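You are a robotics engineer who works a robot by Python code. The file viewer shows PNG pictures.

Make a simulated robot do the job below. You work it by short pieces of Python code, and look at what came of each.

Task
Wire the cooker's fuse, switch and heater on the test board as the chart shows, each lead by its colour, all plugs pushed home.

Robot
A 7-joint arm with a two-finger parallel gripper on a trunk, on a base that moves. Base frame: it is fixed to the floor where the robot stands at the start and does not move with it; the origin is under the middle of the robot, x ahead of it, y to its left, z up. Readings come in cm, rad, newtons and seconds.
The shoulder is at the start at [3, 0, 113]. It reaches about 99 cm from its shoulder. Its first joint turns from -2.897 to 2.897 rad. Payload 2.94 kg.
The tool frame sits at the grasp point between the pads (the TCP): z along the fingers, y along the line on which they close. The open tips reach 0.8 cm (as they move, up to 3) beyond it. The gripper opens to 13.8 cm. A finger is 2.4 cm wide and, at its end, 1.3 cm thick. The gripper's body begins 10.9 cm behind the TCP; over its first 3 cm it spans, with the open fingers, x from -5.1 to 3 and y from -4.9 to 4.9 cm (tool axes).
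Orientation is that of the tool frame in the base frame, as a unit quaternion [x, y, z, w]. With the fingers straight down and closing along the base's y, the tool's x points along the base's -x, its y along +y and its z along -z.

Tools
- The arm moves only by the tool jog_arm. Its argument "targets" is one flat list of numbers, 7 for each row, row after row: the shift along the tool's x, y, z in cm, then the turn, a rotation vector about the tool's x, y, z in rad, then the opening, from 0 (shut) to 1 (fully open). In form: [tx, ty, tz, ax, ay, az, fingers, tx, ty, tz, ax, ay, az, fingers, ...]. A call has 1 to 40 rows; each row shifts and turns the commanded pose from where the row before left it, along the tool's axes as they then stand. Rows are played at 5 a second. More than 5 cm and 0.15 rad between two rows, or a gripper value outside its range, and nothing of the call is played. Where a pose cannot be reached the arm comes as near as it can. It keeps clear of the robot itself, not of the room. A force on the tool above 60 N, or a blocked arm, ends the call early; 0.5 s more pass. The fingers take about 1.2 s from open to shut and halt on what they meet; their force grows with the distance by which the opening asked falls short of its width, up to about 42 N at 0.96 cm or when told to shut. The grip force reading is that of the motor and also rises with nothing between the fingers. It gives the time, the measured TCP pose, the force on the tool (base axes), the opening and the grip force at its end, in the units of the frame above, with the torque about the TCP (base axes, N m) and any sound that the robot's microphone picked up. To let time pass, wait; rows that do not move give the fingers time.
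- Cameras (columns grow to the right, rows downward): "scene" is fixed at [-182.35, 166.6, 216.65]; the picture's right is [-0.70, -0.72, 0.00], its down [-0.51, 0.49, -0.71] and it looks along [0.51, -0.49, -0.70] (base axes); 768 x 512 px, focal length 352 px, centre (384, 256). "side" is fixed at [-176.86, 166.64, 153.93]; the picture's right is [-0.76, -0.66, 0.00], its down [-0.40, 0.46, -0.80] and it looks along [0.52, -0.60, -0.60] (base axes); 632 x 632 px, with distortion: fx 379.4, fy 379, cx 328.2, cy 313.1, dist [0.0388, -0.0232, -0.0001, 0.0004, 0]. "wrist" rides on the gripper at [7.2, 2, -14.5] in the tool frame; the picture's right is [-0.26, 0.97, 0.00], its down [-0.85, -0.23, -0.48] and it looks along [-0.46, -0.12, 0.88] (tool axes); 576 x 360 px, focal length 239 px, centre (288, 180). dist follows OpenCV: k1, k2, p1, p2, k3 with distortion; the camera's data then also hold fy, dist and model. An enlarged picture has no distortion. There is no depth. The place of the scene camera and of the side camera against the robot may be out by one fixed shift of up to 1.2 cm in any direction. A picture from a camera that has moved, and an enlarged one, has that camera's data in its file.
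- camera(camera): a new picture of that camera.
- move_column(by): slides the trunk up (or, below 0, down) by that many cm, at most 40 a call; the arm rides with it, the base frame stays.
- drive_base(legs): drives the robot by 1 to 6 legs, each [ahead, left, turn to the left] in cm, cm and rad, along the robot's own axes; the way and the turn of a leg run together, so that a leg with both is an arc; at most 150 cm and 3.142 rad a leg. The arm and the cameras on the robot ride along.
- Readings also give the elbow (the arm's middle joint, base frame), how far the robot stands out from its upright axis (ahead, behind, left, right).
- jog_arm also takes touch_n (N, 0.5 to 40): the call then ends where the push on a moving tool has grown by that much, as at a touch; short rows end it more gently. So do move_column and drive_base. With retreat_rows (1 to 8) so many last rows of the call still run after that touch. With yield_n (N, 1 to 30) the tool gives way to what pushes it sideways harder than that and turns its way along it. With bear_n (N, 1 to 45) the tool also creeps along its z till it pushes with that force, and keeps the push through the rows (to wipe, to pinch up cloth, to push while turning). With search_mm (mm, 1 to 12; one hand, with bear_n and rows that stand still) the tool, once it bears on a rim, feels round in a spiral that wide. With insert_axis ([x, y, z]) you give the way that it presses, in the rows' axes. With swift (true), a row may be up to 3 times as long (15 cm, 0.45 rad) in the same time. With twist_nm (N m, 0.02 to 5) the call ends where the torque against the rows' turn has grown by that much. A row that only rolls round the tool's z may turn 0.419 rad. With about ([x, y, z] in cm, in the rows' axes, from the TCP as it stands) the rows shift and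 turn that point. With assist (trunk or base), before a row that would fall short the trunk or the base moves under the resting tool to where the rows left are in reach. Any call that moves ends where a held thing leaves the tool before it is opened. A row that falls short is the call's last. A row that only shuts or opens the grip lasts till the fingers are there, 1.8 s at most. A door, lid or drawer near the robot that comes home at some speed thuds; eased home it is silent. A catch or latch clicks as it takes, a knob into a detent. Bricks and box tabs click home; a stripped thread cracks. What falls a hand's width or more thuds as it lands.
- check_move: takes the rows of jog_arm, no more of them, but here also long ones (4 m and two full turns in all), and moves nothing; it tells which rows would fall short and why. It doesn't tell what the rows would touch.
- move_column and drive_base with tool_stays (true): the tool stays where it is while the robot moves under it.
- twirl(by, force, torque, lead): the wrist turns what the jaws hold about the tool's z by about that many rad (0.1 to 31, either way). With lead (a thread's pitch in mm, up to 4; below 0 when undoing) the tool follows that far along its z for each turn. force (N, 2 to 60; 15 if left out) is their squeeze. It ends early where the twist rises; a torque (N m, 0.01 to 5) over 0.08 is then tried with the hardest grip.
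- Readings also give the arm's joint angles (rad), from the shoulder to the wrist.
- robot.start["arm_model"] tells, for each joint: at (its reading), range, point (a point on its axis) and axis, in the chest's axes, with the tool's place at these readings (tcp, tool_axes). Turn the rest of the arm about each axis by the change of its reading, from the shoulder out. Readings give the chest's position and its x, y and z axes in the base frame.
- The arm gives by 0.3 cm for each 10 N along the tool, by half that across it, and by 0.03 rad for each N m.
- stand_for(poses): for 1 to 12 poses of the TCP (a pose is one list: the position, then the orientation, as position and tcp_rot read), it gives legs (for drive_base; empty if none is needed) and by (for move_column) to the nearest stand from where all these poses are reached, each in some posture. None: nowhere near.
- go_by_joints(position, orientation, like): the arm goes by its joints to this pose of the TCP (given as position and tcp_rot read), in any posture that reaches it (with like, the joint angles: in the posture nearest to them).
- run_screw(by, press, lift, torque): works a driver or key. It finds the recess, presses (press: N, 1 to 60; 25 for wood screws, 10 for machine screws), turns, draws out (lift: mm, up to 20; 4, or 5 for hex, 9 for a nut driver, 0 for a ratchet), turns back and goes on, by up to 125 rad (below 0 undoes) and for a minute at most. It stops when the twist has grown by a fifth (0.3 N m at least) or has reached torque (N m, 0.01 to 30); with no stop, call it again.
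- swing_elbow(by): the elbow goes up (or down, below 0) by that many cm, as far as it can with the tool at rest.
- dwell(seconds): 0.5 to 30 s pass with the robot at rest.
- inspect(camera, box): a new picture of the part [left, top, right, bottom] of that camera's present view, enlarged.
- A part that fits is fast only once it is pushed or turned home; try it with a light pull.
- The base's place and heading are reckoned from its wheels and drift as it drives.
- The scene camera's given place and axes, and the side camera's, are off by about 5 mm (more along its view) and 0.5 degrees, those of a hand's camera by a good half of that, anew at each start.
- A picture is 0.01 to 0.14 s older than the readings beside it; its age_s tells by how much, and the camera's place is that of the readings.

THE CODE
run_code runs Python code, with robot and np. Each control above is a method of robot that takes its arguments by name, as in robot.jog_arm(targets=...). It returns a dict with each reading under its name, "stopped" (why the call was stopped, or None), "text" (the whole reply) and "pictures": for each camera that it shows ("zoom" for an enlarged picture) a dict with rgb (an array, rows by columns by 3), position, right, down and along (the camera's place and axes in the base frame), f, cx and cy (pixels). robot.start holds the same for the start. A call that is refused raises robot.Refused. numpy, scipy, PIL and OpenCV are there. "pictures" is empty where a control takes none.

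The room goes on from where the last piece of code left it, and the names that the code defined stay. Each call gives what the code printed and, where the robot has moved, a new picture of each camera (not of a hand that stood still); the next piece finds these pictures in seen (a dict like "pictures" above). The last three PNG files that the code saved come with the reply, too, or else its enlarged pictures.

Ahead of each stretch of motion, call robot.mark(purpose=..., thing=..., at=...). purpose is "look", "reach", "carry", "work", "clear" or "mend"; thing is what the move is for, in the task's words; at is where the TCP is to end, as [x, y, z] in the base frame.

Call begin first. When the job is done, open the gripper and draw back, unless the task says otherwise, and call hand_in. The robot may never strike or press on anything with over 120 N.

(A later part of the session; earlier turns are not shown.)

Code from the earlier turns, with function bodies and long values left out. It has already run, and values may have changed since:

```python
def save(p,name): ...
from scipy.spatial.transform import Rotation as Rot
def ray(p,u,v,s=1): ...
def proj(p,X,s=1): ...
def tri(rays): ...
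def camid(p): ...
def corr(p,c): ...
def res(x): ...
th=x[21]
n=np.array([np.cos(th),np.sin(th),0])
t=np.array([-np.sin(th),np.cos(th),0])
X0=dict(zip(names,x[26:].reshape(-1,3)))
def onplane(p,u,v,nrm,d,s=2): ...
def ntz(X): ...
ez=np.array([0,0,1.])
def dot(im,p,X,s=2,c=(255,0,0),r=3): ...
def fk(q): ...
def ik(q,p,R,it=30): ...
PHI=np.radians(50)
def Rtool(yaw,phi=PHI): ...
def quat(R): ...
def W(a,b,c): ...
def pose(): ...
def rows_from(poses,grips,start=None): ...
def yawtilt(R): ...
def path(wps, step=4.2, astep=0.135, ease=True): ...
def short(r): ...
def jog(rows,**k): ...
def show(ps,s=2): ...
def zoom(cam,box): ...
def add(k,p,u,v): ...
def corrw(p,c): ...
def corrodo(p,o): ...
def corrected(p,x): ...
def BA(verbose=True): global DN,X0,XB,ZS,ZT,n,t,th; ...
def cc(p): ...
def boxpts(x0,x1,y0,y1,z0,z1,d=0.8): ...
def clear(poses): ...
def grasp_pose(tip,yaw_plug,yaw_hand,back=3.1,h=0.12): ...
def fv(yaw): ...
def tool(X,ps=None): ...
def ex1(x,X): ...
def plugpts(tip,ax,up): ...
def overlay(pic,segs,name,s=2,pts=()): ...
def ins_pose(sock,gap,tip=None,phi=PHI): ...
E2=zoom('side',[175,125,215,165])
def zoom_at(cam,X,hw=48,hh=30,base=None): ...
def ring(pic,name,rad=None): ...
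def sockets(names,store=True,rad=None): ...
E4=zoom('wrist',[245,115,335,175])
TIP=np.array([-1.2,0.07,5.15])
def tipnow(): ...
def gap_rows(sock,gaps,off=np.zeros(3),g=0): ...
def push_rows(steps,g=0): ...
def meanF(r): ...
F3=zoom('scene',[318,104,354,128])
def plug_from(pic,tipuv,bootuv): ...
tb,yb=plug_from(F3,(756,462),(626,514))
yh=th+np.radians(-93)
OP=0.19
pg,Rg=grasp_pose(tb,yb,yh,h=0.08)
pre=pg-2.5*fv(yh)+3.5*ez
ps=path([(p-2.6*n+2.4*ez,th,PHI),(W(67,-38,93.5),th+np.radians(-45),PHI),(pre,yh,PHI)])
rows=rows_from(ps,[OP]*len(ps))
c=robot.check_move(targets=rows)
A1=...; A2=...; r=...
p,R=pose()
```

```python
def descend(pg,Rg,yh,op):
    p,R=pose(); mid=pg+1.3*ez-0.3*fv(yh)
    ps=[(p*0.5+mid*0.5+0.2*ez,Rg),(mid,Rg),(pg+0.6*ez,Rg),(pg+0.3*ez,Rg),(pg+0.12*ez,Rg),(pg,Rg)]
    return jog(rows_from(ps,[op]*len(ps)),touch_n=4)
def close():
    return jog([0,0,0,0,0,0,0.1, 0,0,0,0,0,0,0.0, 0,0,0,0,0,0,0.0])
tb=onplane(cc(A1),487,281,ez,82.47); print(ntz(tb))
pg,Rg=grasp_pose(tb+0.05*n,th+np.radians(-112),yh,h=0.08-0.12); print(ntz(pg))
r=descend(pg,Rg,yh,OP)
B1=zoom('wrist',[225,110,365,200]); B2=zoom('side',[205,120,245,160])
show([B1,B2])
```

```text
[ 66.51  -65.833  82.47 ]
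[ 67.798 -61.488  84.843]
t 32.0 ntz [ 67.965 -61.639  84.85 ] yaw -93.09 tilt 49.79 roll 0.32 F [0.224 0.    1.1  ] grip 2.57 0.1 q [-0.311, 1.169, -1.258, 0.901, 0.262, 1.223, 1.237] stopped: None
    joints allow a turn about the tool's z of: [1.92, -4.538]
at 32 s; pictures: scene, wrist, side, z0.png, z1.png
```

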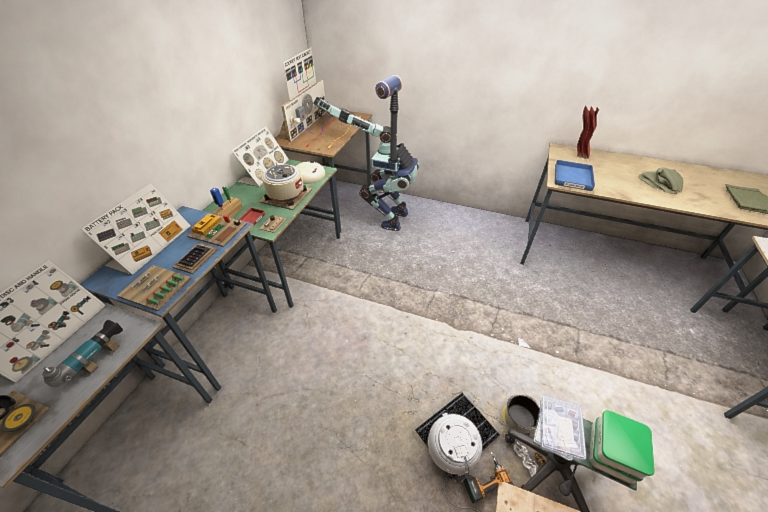

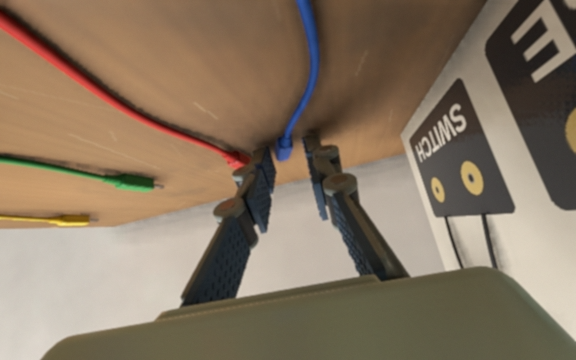

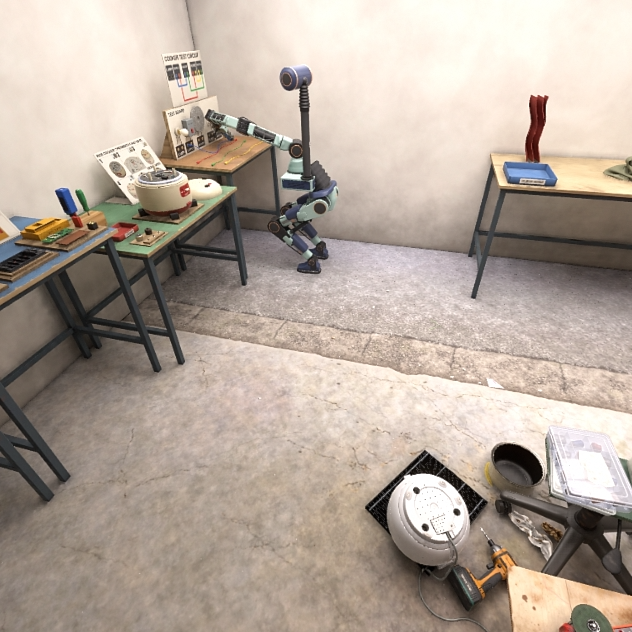

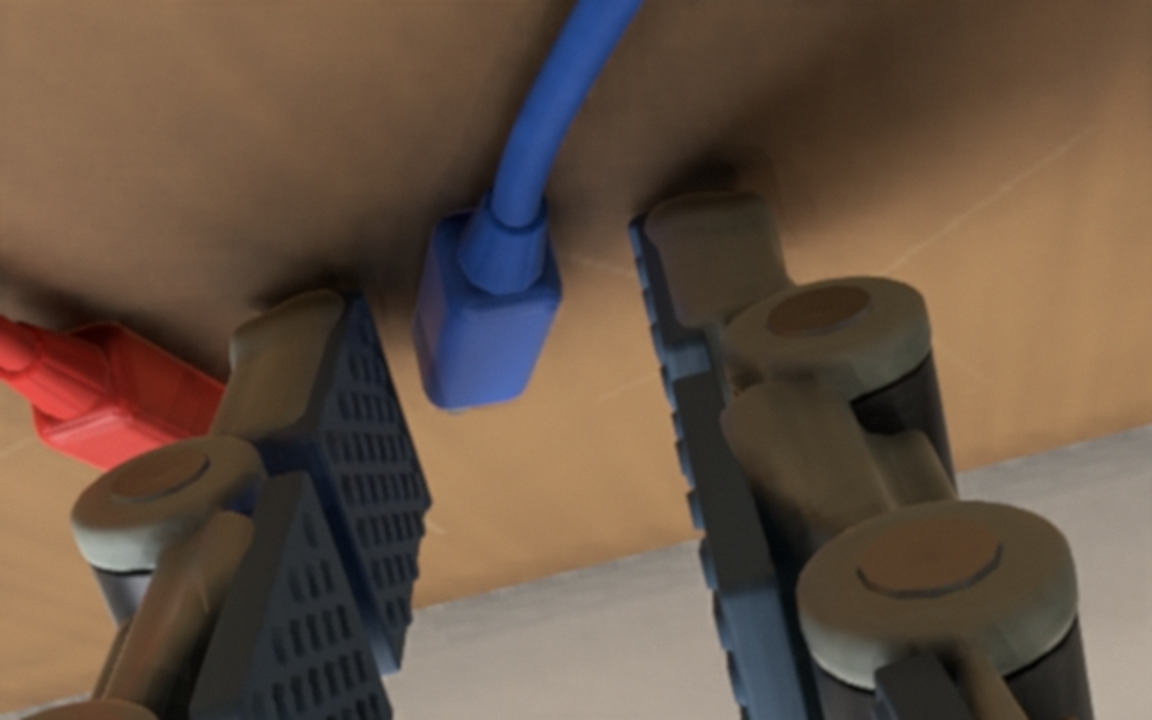

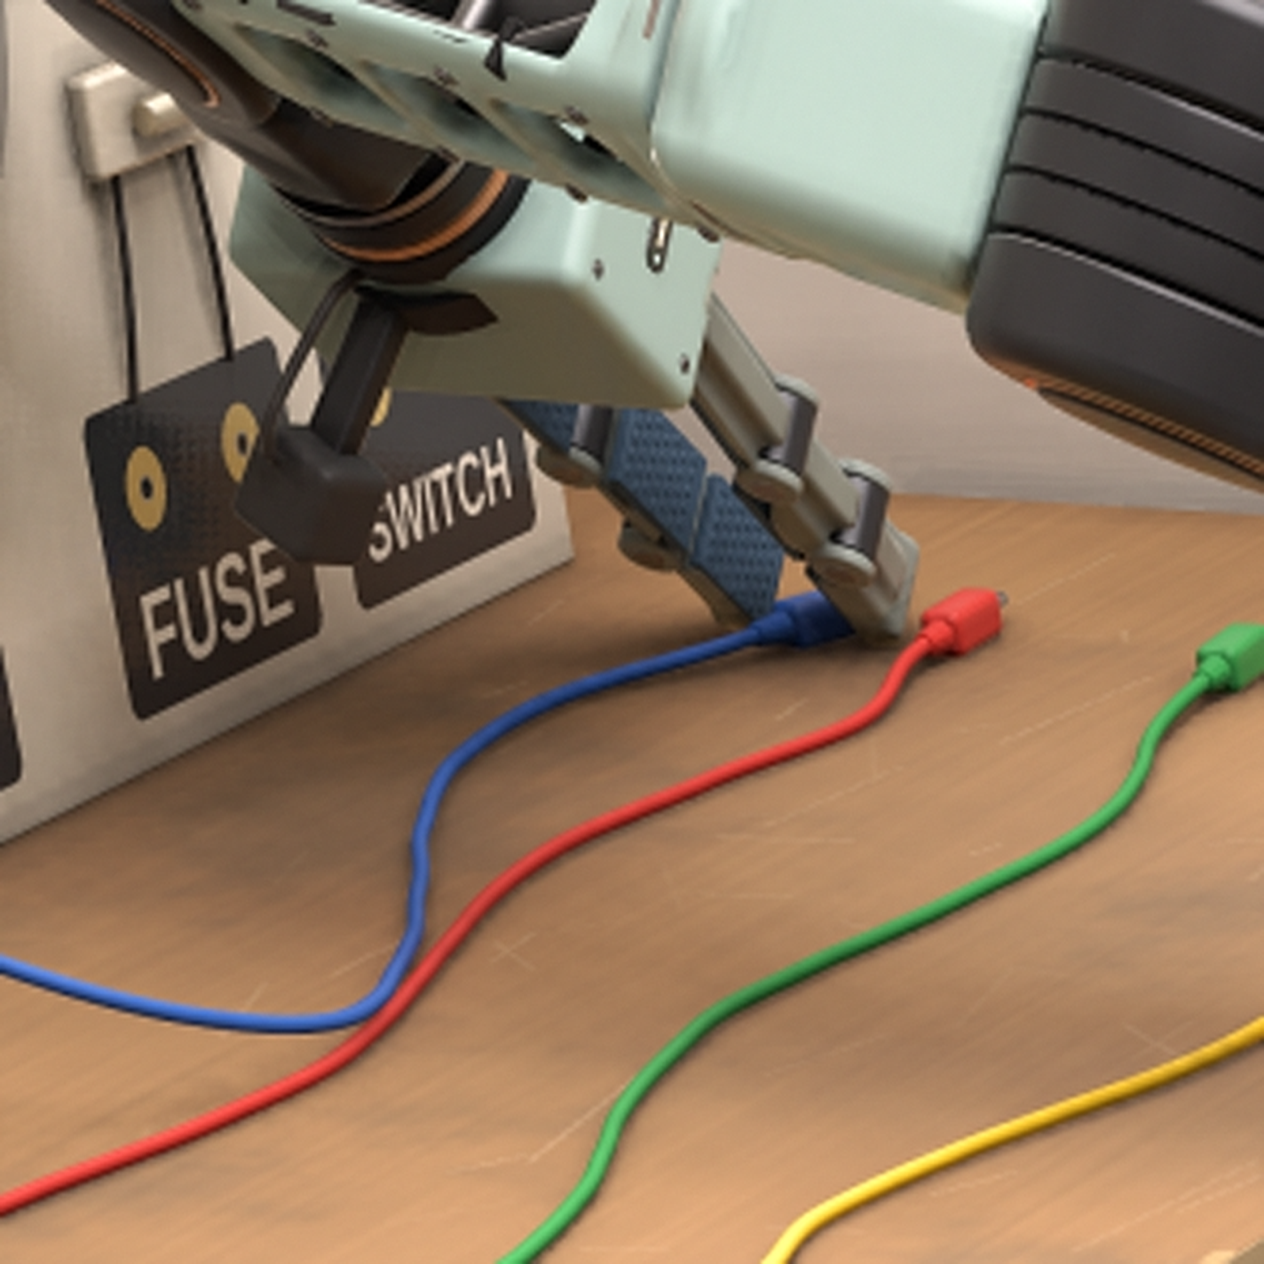

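```python
r=close(); PG=pose()
B3=zoom('wrist',[245,115,335,175]); show([B3])
pi_,Ri=ins_pose('heatL',2.0)
p,R=pose()
ps=path([(p+2.8*ez-0.8*n+1.5*t,th+np.radians(-86),PHI),(W(64,-44,90.5),th+np.radians(-35),PHI),(pi_-2*n,th+np.radians(-2),PHI),(pi_,th,PHI)],step=3.5,astep=0.12)
print(len(ps),clear(ps)); rows=rows_from(ps,[0]*len(ps)); print(robot.check_move(targets=rows)['text'])
```

```text
t 33.2 ntz [ 67.952 -61.644  84.85 ] yaw -93.18 tilt 49.9 roll 0.15 F [ 0.358 -0.178 -1.   ] grip 1.11 41.9 q [-0.312, 1.169, -1.258, 0.901, 0.262, 1.223, 1.237] stopped: None
    mean force: [0.04, 0.0, 0.36]
    joints allow a turn about the tool's z of: [1.92, -4.538]
15 {'bulb': (18.16, 'body'), 'box': (5.87, 'knuckles'), 'board': (3.68, 'fingers'), 'parts': (3.33, 'body'), 'table': (1.5, 'fingers')}
every row is in reach
at 33 s; pictures: scene, wrist, side, z0.png
```

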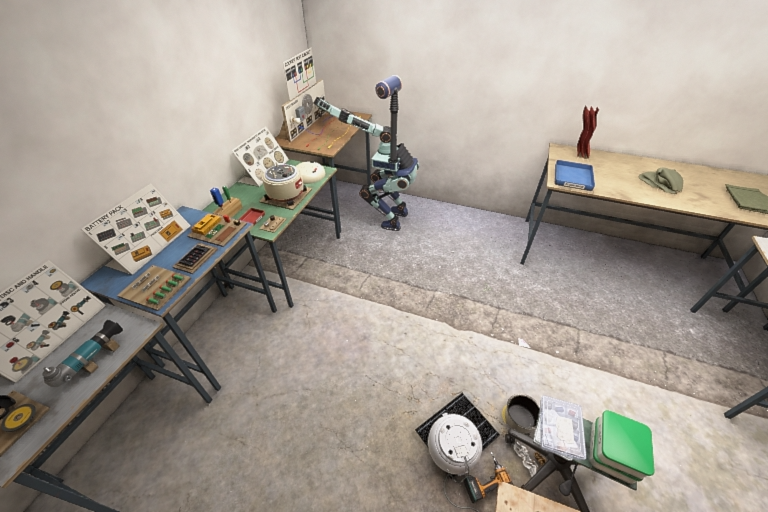

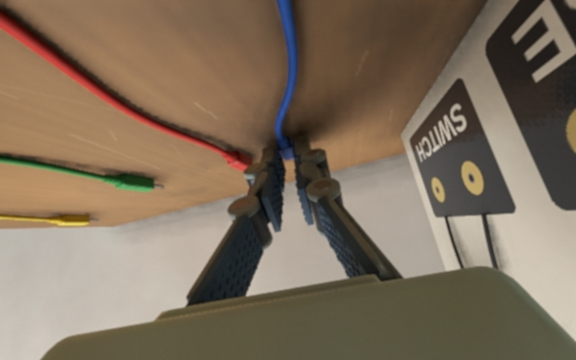

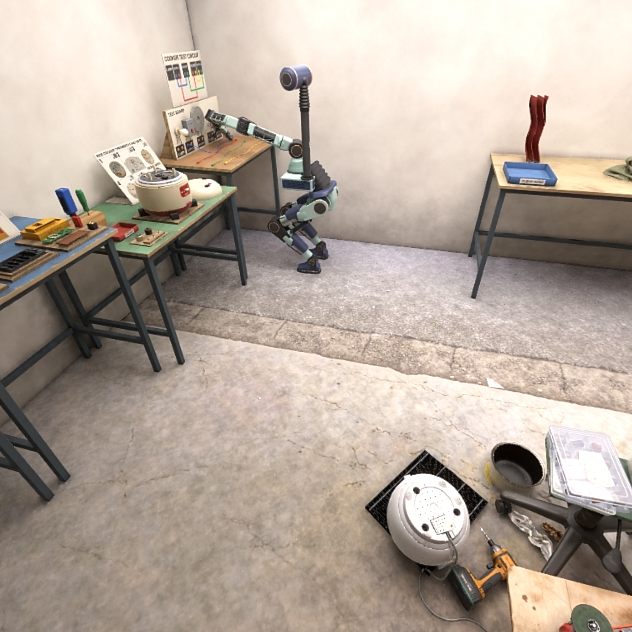

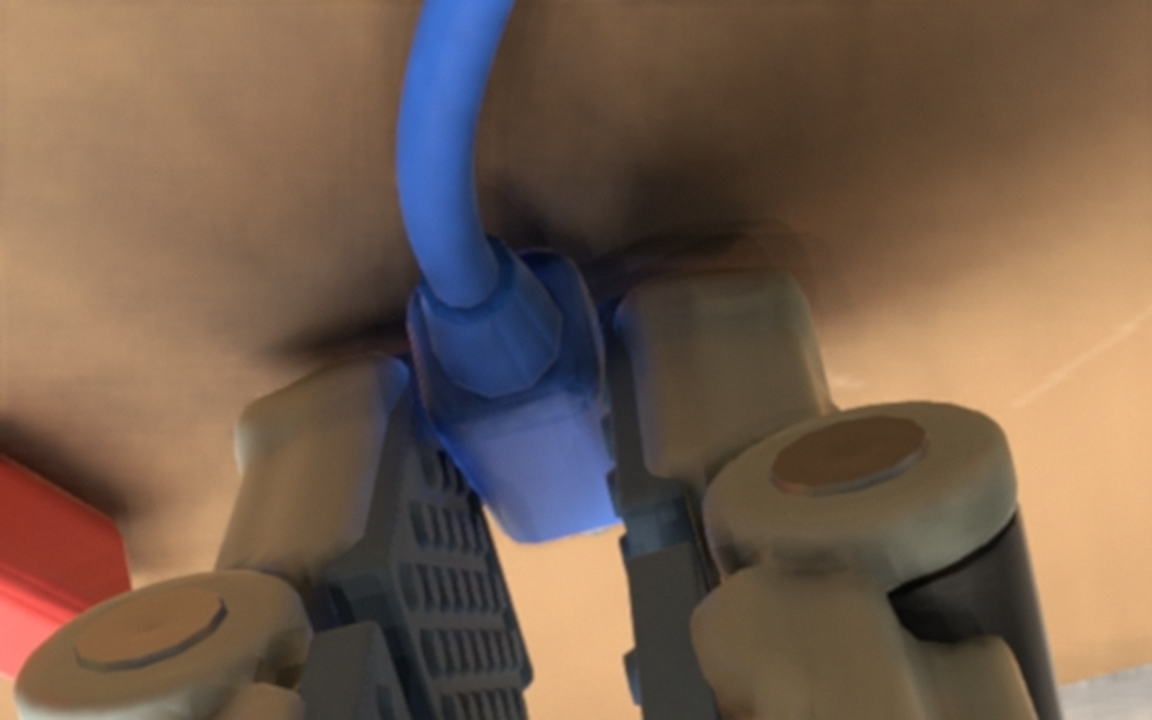

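```python
def look_ins(sock,others):
    global E4,E2,EO
    EO=sockets([sock]+others,store=False,rad=0.915)
    E4=zoom('wrist',[245,115,335,175]); E2=zoom_at('side',X0[sock]-2.5*n,14,14)
    show([E4,E2])
robot.mark(purpose='carry',thing='blue lead, right plug, to the heater left socket',at=[float(v) for v in pi_])
r=jog(rows); print(ntz(pi_))
look_ins('heatL',['heatR','supR','fuseL'])
```

```text
t 36.7 ntz [ 71.027 -34.277  90.46 ] yaw -0.08 tilt 49.87 roll 0.24 F [ 0.09  -0.045  0.2  ] grip 1.11 42.1 q [-0.168, 0.283, -0.234, 1.758, 0.351, 0.251, -0.323] stopped: None
    joints allow a turn about the tool's z of: [4.014, -4.014]
[ 71.048 -34.247  90.406]
heatL dt,dz,r [-0.175 -0.011  1.   ] n 17 err 0.007
heatR none
supR dt,dz,r [-0.078 -0.041  1.   ] n 72 err 0.013
fuseL dt,dz,r [-0.241  0.011  1.   ] n 72 err 0.011
at 37 s; pictures: scene, wrist, side, z0.png, z1.png
```

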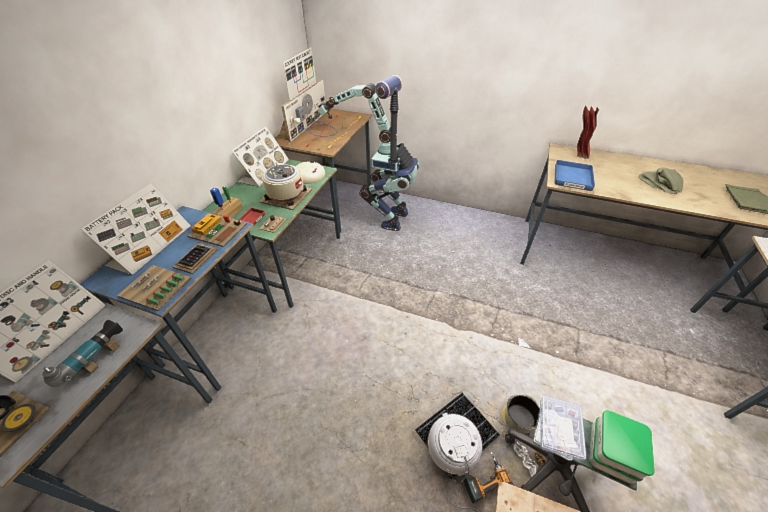

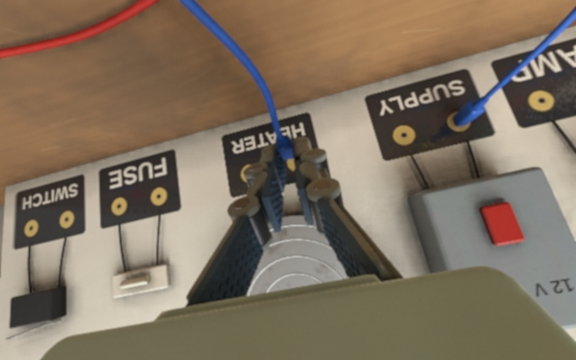

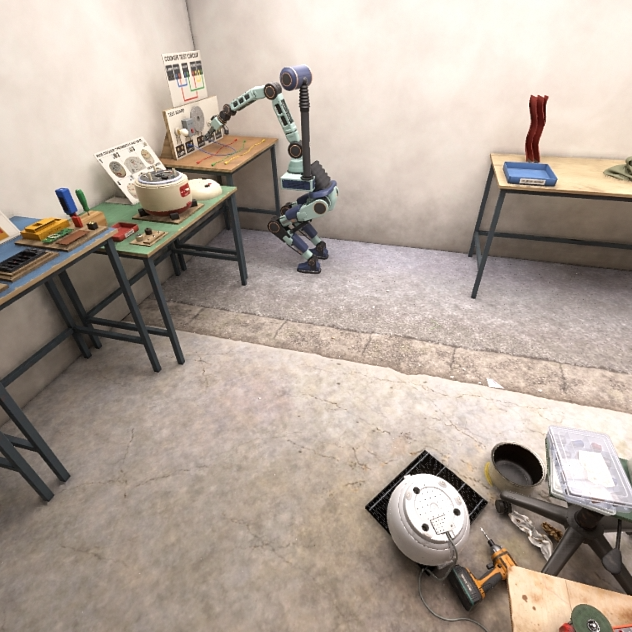

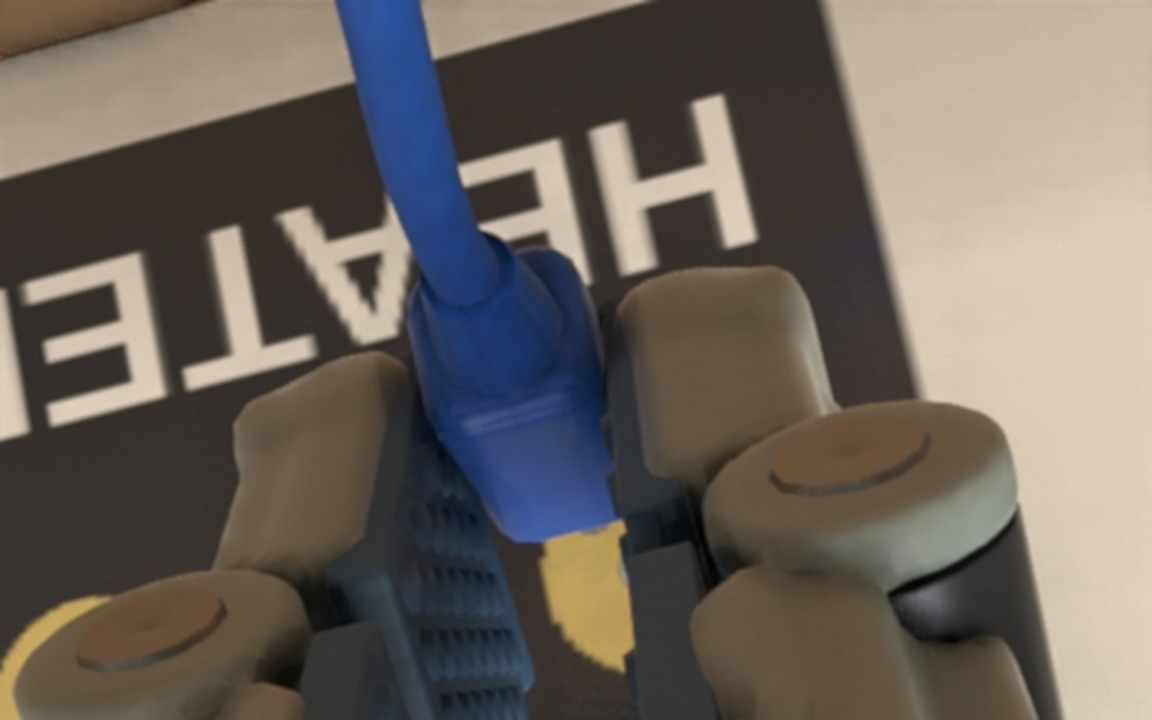

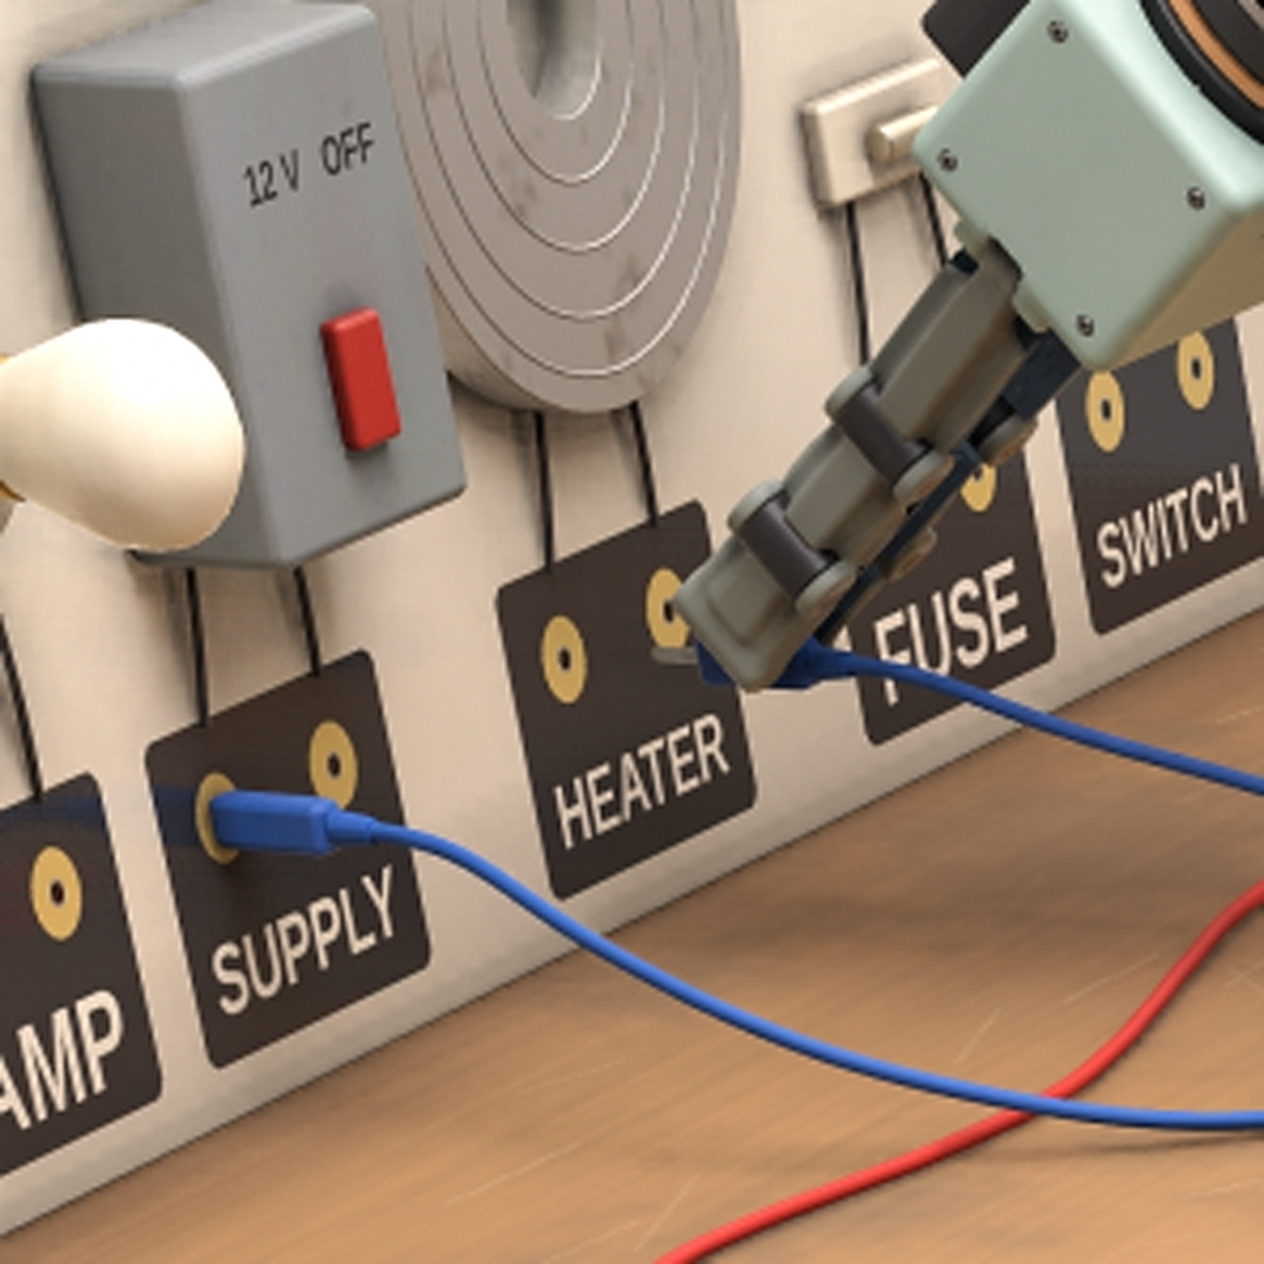

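```python
def cam_shift(EO):
    c=cc(E4)['position']; A=[];b=[]
    for k,o in EO.items():
        d=X0[k]+t*o[0][0]+ez*o[0][1]-c; d/=np.linalg.norm(d); M=(np.eye(3)-np.outer(d,d))*min(1,o[1]/40)
        A.append(M); b.append(M@(X0[k]-c))
    A.append(np.eye(3)*0.1); b.append(np.zeros(3))
    return np.linalg.lstsq(np.vstack(A),np.concatenate(b),rcond=None)[0]
def align(sock,wuv,suv,sock_uv=None):
    dl=cam_shift(EO); o,d=ray(cc(E4),*wuv,2); e2=cc(E2)
    su=np.array(suv,float)
    if sock_uv is not None:
        e=proj(e2,X0[sock],2)-sock_uv; print('side bias',e); su=su+e
    a,e=tri([(o+dl,d),ray(e2,*su,2)])
    print('shift',ntz(dl),'tip in tool',tool(a-dl),'miss',e,'to go',ntz(X0[sock]-a))
    return a,tool(a-dl)
a,tl=align('heatL',(596,519),(651,656),(565,659))
```

```text
side bias [-1.322  0.136]
shift [ 0.144  0.137 -0.027] tip in tool [-1.147 -0.222  4.882] miss [0.02, 0.02] to go [ 2.123  0.182 -0.148]
at 37 s; pictures: none, as the robot has not moved
```

```python
def insert(sock,a,what,dphi=0.0):
    go=X0[sock]-a; gn=go@n; lat=go-gn*n; p,R=pose()
    robot.mark(purpose='work',thing=what,at=[float(v) for v in p+go+1.35*n])
    s=np.array([0.25,0.55,0.8])*(gn-0.1); s=np.r_[s,gn-0.15,gn+0.05,gn+0.25,gn+0.45]
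    fr=[0.5,1,1,1,1,1,1]; tp=R.T@(TIP*0+R@TIP)
    ps=[]
    for si,f in zip(s,fr):
        R2=Rot.from_rotvec(-t*dphi*f).as_matrix()@R
        ps.append((p+R@TIP-R2@TIP+si*n+f*lat,R2))
    r=jog(rows_from(ps,[0]*len(ps)),touch_n=5)
    if r['stopped']: print('stopped early; went',ntz(np.array(r['position'])-p),'of',gn); return False
    r=jog(push_rows([0.2]*5+[0.15]*5),touch_n=24)
    print('depth',round(float((np.array(r['position'])-p)@n-gn),2))
    if 'snap' not in r['text']: return False
    Fn=-np.array(r['force'])@n; back=(Fn+3.5)/20.5
    p1=np.array(r['position'])
    r=jog(push_rows([-back*0.5,-back*0.35,-back*0.15,0,0]))
    print('pull',meanF(r),'moved',ntz(np.array(r['position'])-p1),'depth',round(float((np.array(r['position'])-p)@n-gn),2))
    return True
ok=insert('heatL',a,'blue plug into the heater left socket')
F2=zoom_at('side',X0['heatL']-2.5*n,14,14); F3=zoom('scene',[280,100,376,164]); show([F2,F3])
```

```text
t 38.6 ntz [ 73.491 -33.996  90.19 ] yaw 0.01 tilt 50.15 roll -0.14 F [-0.448  0.446  0.8  ] grip 1.11 41.8 q [-0.169, 0.349, -0.237, 1.674, 0.347, 0.264, -0.309] stopped: None
    joints allow a turn about the tool's z of: [4.014, -3.84]
t 40.9 ntz [ 74.569 -34.074  90.3  ] yaw 0.07 tilt 49.57 roll 0.1 F [-17.619  -0.614   0.9  ] grip 1.08 42.2 q [-0.157, 0.386, -0.232, 1.616, 0.351, 0.298, -0.307] stopped: None
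    joints allow a turn about the tool's z of: [3.84, -3.84]
    heard: snap
depth 1.42
t 42.0 ntz [ 74.587 -34.038  90.24 ] yaw -0.09 tilt 50.72 roll 0.04 F [ 5.141  0.904 -0.1  ] grip 1.13 41.6 q [-0.15, 0.374, -0.22, 1.642, 0.358, 0.262, -0.318] stopped: None
    mean force: [4.92, 1.86, -0.69]
    joints allow a turn about the tool's z of: [4.014, -3.84]
pull [ 5.233 -0.527 -0.69 ] moved [ 0.018  0.036 -0.06 ] depth 1.44
at 42 s; pictures: scene, wrist, side, z0.png, z1.png
```

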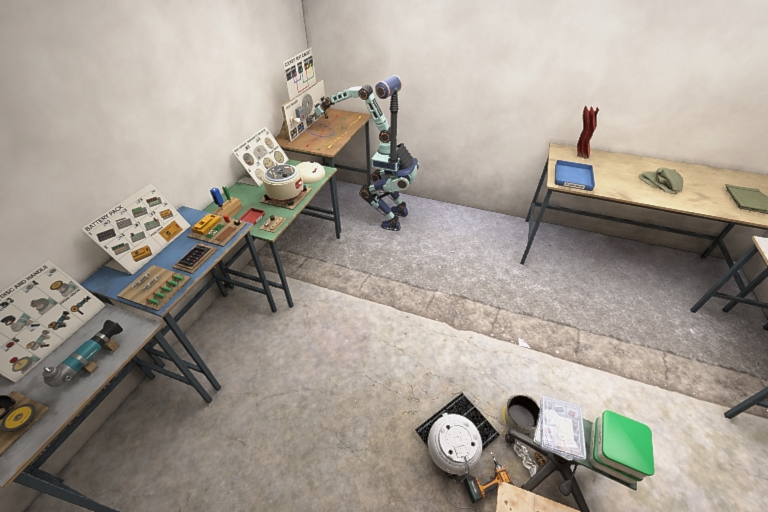

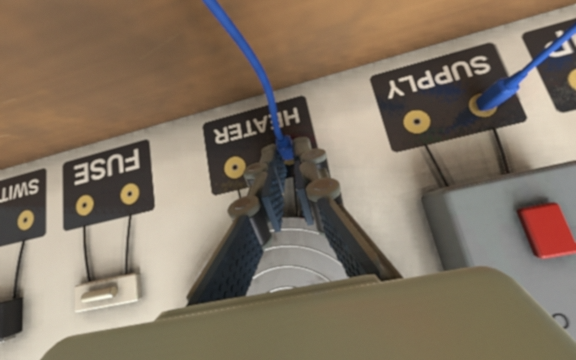

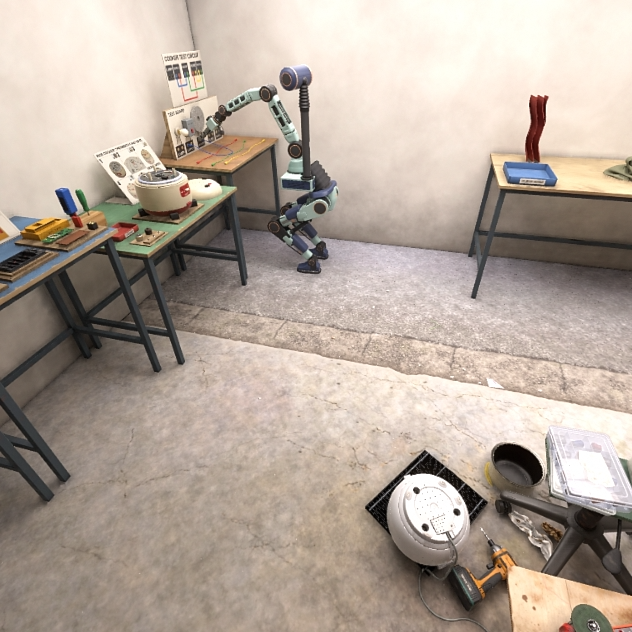

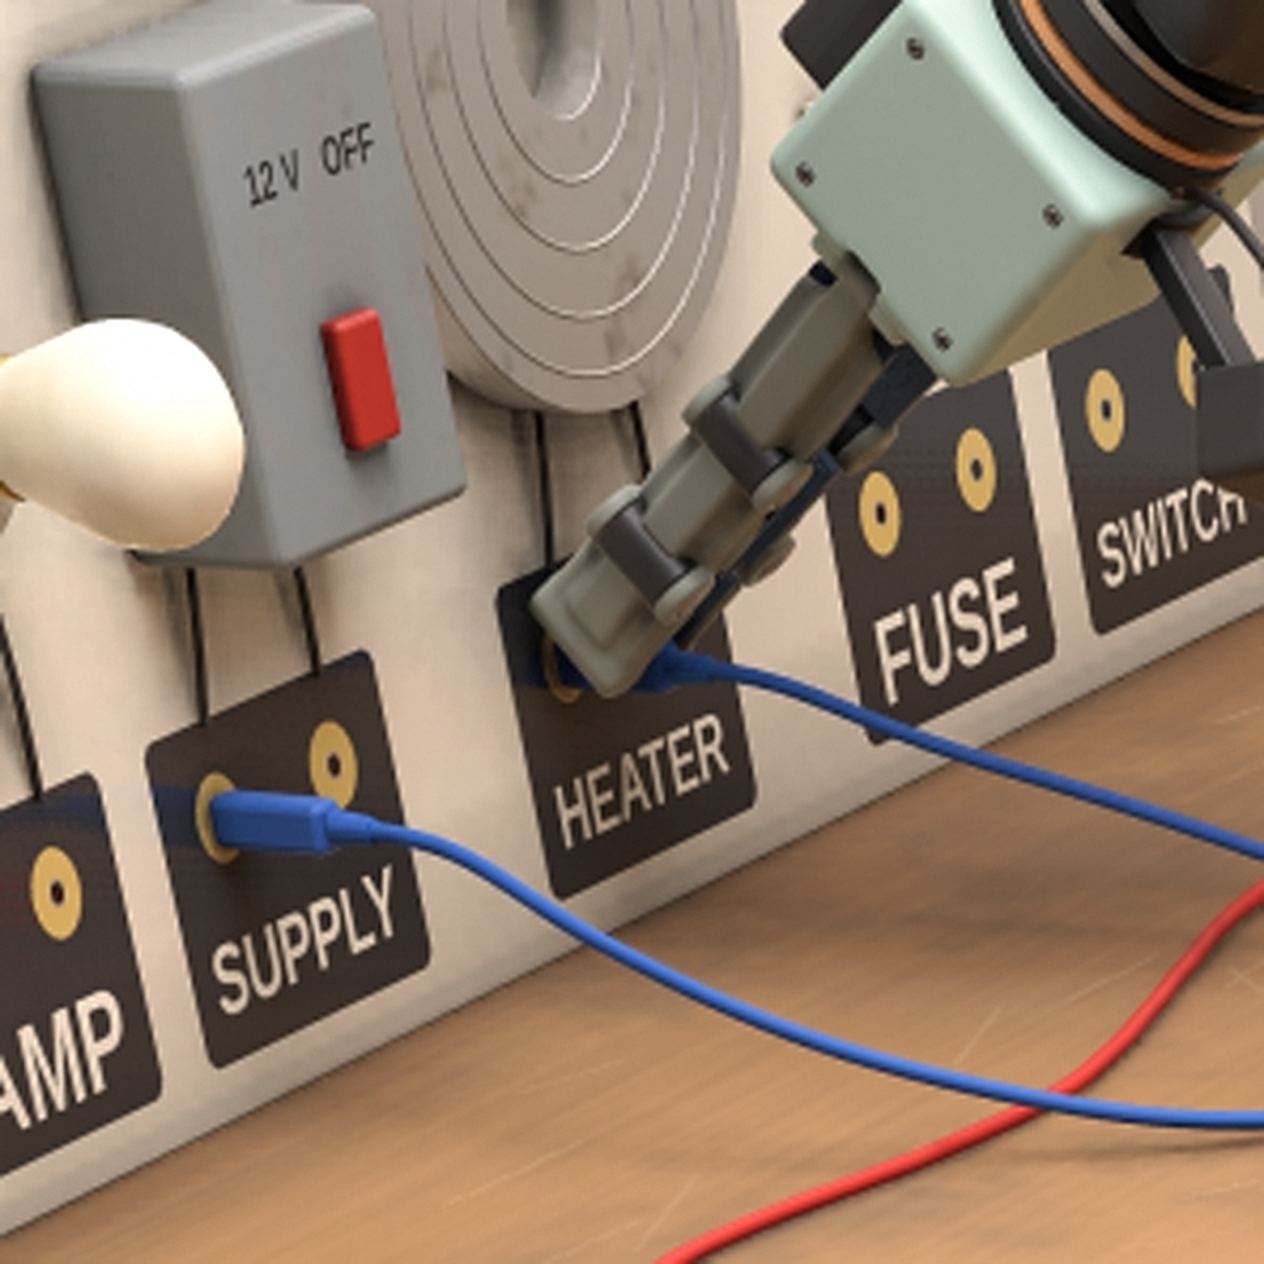

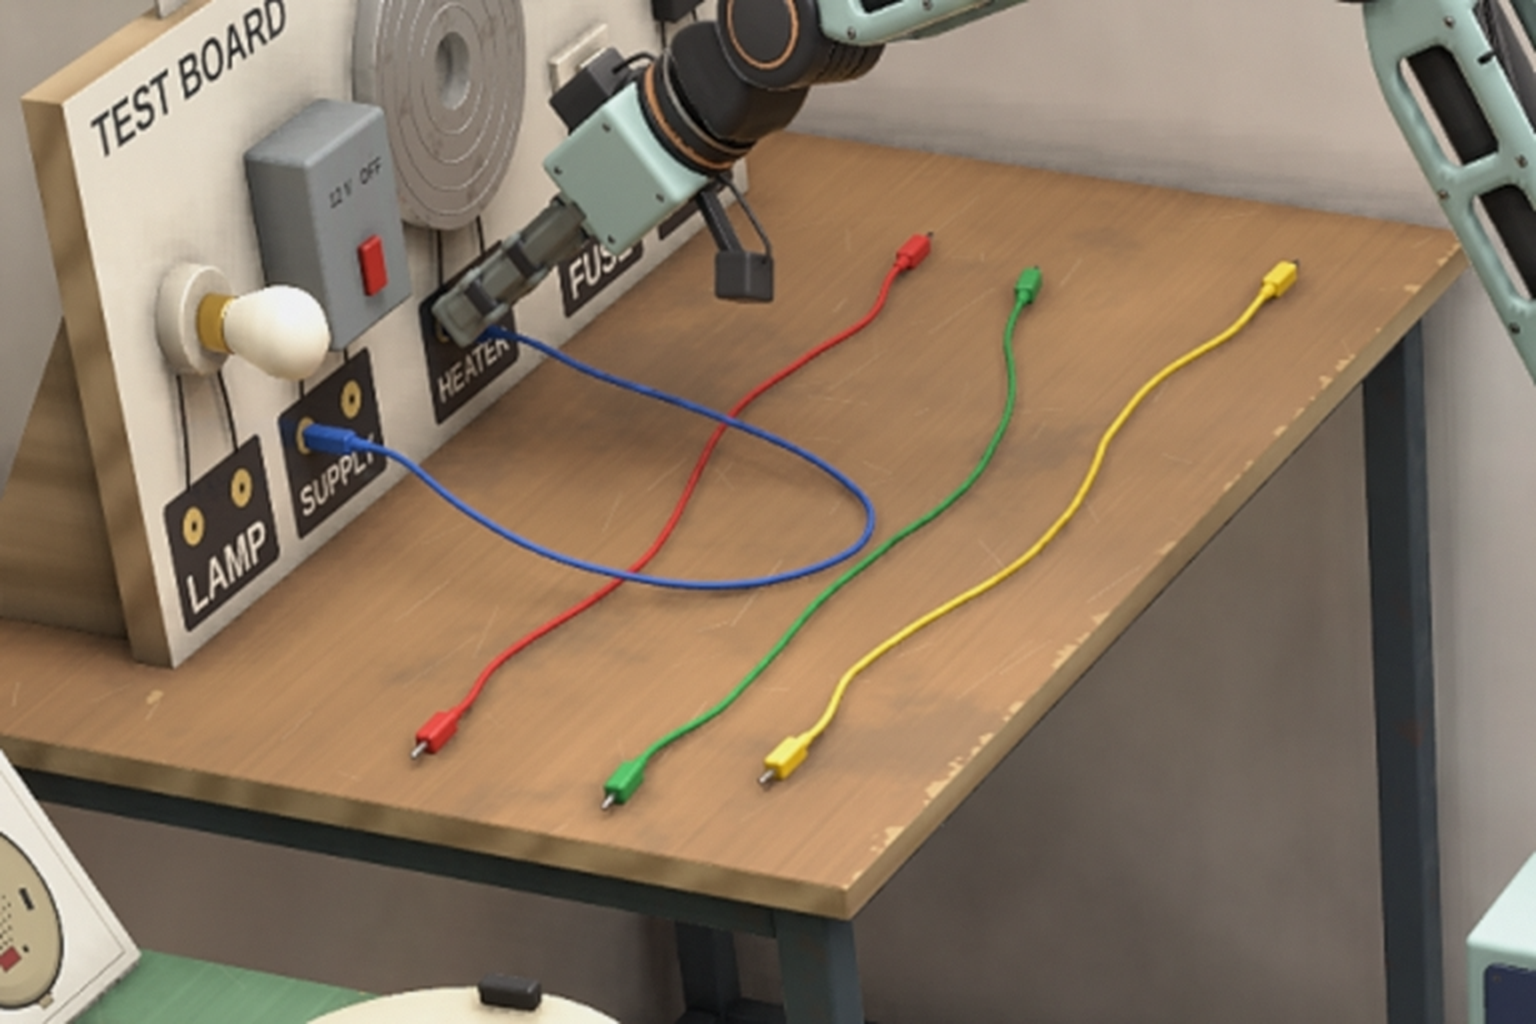

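```python
TIP=np.array([-1.18,-0.02,5.1])
def release_reach(tip,yp,yh,mid,what_done,what,op=0.19):
    global pg,Rg
    pg,Rg=grasp_pose(tip,yp,yh,back=3.2,h=0.05)
    pre=pg-2.5*fv(yh)+3.5*ez
    p,R=pose(); back=p-2.6*n+2.4*ez
    ps=path([(back,th,PHI)]+mid+[(pre,yh,PHI)])
    cl=clear(ps[1:]); print(len(ps),cl)
    rows=rows_from(ps,[op]*len(ps))
    c=robot.check_move(targets=rows); print(c['text'])
    if 'every row' not in c['text'] or min(v[0] for v in cl.values())<1: return None
    robot.mark(purpose='clear',thing=what_done,at=[float(v) for v in back])
    r=jog([0,0,0,0,0,0,op])
    robot.mark(purpose='reach',thing=what,at=[float(v) for v in pg])
    r=jog(rows); print(ntz(pre)); return r
yp=th+np.radians(92.4); yh=th+np.radians(90)
r=release_reach(X0['tipRL'],yp,yh,[(W(64,-19,93.5),th+np.radians(48),PHI)],'blue plug in the heater left socket','red lead, left plug')
A1=zoom('wrist',[225,95,365,185]); A2=zoom('side',[175,125,225,175]); show([A1,A2])
```

```text
14 {'bulb': (3.92, 'body'), 'box': (3.89, 'fingers'), 'board': (4.7, 'fingers'), 'parts': (3.1, 'fingers'), 'table': (3.54, 'fingers')}
every row is in reach
t 43.0 ntz [ 74.591 -34.052  90.23 ] yaw -0.09 tilt 50.72 roll 0.04 F [-0.672  0.446 -0.6  ] grip 2.6 0.0 q [-0.148, 0.375, -0.216, 1.642, 0.36, 0.262, -0.319] stopped: None
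    mean force: [-0.05, 0.21, 0.12]
    joints allow a turn about the tool's z of: [4.014, -3.84]
t 46.3 ntz [60.644 -5.63  88.52 ] yaw 90.31 tilt 49.84 roll 0.56 F [-0.045 -0.09   0.3  ] grip 2.6 0.0 q [0.086, 0.607, 0.314, 1.332, 0.747, 1.185, -1.686] stopped: None
    joints allow a turn about the tool's z of: [4.887, -1.396]
[60.942 -5.611 88.433]
at 46 s; pictures: scene, wrist, side, z0.png, z1.png
```

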